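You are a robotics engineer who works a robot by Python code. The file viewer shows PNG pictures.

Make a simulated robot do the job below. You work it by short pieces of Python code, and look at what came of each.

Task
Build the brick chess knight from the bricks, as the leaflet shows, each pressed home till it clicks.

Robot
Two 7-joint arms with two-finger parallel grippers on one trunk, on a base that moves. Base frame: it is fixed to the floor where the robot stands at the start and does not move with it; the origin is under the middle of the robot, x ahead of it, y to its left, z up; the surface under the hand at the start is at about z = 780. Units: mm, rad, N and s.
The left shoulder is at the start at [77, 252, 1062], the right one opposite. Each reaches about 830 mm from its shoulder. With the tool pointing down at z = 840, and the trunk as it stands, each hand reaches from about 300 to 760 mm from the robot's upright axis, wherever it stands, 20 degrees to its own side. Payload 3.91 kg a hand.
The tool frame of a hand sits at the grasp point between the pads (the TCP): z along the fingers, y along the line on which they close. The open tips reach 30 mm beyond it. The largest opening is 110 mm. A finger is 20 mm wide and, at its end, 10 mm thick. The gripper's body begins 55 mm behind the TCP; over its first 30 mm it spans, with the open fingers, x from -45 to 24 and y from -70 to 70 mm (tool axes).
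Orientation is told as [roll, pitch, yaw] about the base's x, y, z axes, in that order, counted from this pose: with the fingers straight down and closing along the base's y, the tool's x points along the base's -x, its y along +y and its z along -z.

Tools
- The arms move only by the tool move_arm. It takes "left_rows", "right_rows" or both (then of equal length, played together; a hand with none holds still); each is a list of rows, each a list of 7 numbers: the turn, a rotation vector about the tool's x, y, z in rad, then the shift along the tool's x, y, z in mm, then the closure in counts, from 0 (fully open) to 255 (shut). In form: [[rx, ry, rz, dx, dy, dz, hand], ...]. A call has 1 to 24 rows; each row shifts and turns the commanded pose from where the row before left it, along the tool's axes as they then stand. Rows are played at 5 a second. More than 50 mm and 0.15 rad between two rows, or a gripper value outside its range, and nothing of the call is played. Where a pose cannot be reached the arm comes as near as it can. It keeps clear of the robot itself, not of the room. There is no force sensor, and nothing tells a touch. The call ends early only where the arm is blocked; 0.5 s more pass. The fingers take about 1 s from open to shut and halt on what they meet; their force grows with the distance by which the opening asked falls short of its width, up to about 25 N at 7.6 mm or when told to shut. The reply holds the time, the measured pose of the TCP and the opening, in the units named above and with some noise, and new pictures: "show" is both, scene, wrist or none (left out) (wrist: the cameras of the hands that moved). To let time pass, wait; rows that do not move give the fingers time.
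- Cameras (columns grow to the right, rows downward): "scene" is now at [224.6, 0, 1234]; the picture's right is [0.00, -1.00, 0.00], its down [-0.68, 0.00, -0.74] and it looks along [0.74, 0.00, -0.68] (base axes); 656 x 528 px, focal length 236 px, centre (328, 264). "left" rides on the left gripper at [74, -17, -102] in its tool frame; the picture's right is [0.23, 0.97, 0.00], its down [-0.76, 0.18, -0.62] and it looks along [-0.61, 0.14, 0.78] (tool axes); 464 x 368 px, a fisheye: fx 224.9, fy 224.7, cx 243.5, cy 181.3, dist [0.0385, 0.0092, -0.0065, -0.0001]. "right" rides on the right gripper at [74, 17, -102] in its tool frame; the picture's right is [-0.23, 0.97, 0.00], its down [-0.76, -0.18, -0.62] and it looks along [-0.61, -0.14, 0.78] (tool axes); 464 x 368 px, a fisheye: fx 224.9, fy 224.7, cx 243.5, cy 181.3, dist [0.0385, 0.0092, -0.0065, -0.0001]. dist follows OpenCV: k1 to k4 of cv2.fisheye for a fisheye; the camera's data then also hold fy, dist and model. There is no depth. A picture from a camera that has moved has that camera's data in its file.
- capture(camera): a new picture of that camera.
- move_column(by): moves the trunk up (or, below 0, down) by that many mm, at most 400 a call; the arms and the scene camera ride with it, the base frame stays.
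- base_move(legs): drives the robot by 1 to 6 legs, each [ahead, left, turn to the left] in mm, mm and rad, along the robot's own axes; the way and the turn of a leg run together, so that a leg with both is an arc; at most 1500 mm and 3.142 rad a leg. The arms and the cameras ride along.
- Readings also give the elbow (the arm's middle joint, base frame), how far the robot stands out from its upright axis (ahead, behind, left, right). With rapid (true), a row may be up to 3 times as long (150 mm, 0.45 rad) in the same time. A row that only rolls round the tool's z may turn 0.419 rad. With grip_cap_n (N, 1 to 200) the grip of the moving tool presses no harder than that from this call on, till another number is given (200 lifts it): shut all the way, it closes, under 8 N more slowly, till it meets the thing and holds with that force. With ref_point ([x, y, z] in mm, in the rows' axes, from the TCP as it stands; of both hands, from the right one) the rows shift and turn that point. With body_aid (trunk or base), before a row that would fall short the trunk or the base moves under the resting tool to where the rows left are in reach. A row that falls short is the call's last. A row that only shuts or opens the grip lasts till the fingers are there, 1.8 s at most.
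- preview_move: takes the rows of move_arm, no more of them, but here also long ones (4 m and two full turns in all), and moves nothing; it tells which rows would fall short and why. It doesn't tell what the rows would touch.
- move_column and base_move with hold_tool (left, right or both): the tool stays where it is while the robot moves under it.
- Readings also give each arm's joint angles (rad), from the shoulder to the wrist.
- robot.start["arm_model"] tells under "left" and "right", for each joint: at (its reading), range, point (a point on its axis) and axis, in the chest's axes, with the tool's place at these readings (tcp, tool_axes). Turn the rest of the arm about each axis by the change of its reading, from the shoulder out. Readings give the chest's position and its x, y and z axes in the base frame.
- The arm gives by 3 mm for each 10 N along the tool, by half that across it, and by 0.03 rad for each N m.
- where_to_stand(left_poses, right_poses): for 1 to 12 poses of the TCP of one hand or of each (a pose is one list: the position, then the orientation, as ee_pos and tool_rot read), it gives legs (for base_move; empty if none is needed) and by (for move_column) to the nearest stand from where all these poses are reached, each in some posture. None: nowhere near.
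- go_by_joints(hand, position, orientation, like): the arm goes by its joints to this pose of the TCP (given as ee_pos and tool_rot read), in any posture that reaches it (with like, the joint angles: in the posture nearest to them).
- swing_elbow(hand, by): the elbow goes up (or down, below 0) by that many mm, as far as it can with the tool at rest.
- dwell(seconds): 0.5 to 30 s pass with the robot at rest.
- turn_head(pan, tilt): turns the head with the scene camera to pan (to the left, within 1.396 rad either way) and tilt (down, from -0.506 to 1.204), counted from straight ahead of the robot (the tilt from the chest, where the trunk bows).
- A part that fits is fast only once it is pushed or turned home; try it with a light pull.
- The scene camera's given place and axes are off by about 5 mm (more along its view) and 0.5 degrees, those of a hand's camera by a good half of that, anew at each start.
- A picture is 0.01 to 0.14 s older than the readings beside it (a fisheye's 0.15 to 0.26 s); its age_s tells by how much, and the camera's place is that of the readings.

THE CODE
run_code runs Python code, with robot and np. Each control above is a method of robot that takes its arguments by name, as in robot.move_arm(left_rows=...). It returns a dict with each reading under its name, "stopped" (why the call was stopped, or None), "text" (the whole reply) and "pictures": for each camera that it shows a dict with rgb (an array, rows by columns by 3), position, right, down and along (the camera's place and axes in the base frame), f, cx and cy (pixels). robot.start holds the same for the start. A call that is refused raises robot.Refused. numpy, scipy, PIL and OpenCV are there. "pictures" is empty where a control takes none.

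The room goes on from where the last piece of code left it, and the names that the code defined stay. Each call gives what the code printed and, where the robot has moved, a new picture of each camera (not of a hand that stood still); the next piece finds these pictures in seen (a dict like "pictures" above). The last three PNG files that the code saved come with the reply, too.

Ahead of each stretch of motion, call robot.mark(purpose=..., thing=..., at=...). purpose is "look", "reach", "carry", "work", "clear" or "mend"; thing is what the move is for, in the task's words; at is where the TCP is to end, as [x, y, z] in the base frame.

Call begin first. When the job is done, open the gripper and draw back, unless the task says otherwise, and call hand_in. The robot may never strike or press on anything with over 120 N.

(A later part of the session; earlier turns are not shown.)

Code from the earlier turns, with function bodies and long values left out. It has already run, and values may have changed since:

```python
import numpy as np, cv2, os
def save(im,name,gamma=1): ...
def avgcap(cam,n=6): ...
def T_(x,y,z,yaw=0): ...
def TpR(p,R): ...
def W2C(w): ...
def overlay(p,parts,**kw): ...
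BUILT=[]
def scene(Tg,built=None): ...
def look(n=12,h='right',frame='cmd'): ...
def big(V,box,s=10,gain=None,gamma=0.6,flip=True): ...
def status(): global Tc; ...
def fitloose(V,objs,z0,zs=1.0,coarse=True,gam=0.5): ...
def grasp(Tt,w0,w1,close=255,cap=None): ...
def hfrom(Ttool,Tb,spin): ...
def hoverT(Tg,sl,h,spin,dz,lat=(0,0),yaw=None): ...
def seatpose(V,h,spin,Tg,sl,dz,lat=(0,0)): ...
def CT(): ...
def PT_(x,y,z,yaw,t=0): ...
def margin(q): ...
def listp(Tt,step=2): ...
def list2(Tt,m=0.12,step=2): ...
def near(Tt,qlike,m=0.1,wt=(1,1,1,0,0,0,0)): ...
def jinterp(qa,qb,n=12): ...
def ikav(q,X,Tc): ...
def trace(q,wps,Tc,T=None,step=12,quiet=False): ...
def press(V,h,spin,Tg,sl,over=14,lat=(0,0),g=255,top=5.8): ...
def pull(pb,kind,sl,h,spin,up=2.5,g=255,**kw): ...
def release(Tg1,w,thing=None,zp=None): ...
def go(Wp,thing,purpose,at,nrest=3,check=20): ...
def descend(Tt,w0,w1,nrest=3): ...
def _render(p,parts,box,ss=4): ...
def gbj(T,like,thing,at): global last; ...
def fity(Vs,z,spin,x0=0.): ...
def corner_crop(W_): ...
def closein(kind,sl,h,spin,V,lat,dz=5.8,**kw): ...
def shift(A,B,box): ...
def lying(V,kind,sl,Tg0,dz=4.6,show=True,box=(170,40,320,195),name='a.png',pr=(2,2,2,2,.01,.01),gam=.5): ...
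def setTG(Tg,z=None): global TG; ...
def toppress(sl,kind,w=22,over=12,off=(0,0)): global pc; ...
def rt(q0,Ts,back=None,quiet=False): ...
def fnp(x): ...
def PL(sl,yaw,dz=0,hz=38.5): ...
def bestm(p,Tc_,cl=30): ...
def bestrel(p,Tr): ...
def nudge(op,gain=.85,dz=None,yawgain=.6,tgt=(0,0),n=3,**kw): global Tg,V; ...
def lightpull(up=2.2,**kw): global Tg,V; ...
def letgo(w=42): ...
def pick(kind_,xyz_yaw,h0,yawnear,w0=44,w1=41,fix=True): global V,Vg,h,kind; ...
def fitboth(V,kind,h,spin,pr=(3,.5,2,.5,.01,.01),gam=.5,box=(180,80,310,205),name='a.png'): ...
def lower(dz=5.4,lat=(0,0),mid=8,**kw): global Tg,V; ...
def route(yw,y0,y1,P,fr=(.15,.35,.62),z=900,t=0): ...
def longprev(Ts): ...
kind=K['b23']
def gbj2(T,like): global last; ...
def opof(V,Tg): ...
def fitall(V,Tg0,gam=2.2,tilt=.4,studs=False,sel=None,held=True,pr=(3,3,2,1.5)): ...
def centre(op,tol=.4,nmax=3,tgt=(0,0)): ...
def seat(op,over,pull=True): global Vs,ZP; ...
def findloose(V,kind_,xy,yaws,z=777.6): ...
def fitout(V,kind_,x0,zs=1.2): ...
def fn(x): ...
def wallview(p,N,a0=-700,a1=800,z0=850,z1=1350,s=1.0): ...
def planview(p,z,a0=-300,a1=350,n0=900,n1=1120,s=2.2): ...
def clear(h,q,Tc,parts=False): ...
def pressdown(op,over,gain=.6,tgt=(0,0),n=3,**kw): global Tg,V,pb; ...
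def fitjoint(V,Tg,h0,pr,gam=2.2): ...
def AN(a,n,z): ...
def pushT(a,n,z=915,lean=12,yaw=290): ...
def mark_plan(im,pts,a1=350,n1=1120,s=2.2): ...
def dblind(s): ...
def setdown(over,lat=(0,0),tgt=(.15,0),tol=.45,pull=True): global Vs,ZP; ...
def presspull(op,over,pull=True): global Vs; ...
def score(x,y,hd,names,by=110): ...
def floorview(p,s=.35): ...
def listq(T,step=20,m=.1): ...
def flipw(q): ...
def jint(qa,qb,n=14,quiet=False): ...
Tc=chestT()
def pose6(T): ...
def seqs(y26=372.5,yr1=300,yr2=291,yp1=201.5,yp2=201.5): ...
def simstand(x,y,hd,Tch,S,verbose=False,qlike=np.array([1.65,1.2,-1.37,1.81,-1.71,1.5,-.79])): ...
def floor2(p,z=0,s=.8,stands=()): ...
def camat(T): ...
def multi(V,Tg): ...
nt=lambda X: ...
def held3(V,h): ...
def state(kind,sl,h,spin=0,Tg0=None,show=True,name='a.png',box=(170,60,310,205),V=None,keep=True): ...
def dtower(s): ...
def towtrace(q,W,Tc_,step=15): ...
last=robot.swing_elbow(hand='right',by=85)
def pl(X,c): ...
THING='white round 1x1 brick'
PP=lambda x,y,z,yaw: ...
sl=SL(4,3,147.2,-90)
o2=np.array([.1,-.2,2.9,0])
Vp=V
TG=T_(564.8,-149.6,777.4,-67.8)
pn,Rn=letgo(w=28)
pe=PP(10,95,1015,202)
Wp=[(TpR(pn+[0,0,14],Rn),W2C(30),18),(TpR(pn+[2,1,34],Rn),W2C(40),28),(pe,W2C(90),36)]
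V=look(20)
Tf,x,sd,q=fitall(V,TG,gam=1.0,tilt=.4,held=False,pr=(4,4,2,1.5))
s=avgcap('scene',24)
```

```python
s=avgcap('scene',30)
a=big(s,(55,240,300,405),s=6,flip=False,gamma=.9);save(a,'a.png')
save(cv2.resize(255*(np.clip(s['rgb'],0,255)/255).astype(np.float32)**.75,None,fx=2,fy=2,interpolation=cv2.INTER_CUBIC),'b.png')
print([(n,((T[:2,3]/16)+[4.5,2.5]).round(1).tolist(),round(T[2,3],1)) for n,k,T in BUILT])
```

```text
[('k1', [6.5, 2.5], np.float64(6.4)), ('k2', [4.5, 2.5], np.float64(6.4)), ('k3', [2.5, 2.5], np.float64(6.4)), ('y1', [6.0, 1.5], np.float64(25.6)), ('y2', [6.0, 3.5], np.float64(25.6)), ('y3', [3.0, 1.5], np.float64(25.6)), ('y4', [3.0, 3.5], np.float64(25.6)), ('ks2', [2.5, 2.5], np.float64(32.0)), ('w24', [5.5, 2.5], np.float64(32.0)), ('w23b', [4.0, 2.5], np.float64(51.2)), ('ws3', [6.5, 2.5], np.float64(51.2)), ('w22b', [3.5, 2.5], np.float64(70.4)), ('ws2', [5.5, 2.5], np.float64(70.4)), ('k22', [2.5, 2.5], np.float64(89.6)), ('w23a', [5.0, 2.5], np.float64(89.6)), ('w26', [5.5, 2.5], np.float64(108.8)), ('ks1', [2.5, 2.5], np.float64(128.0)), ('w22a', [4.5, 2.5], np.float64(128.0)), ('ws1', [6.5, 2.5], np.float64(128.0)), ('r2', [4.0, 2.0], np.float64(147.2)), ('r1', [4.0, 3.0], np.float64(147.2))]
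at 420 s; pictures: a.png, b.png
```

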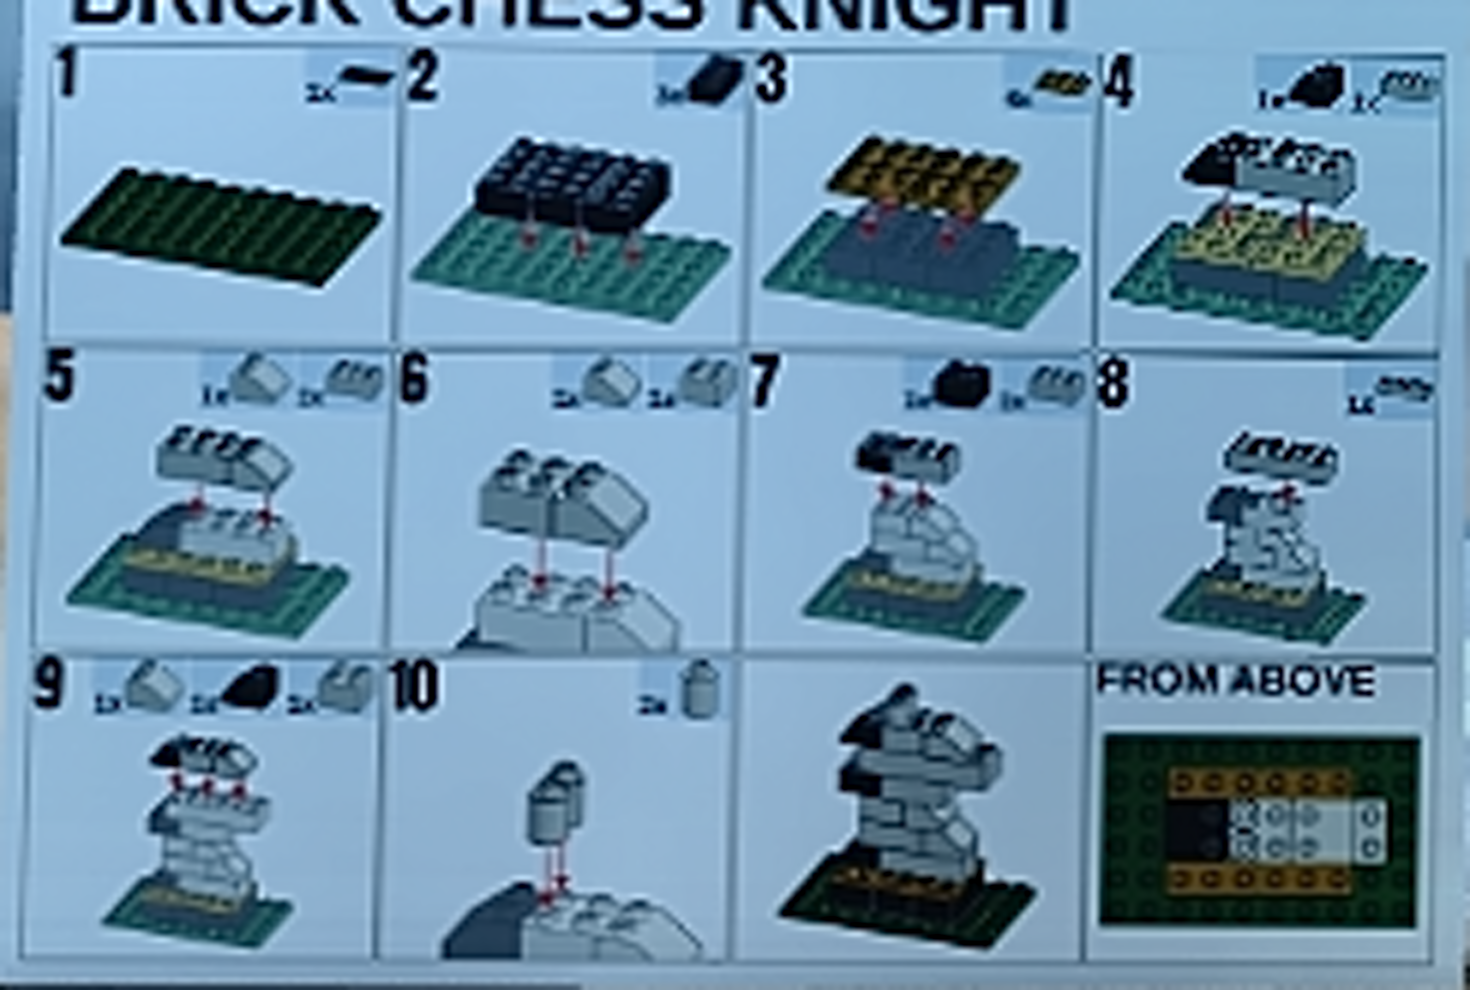

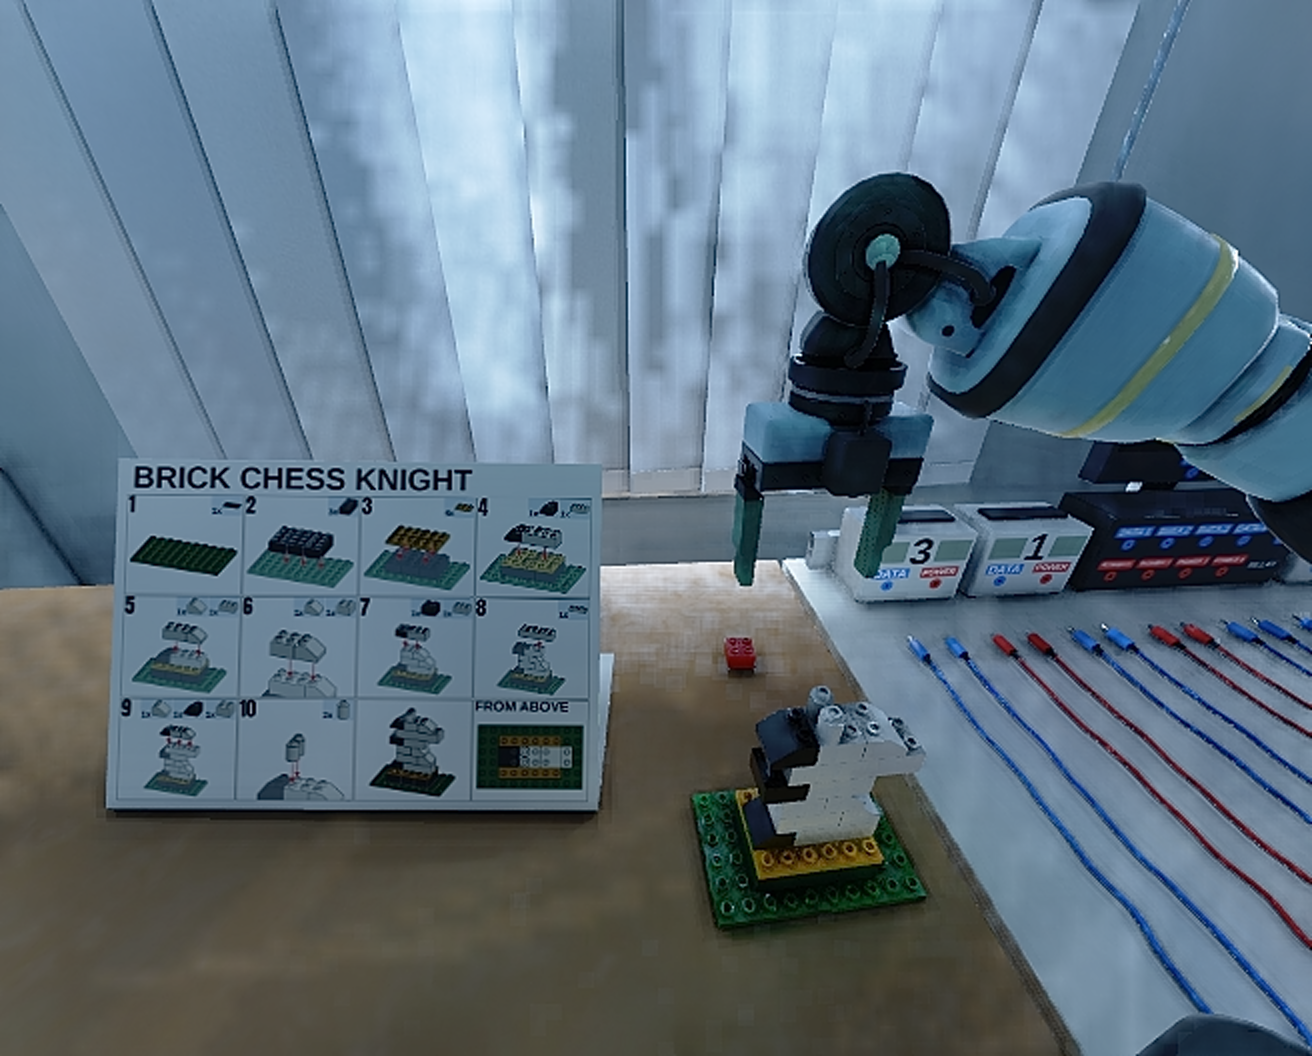

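Request:
hand_in()

```text
Handed in.
```

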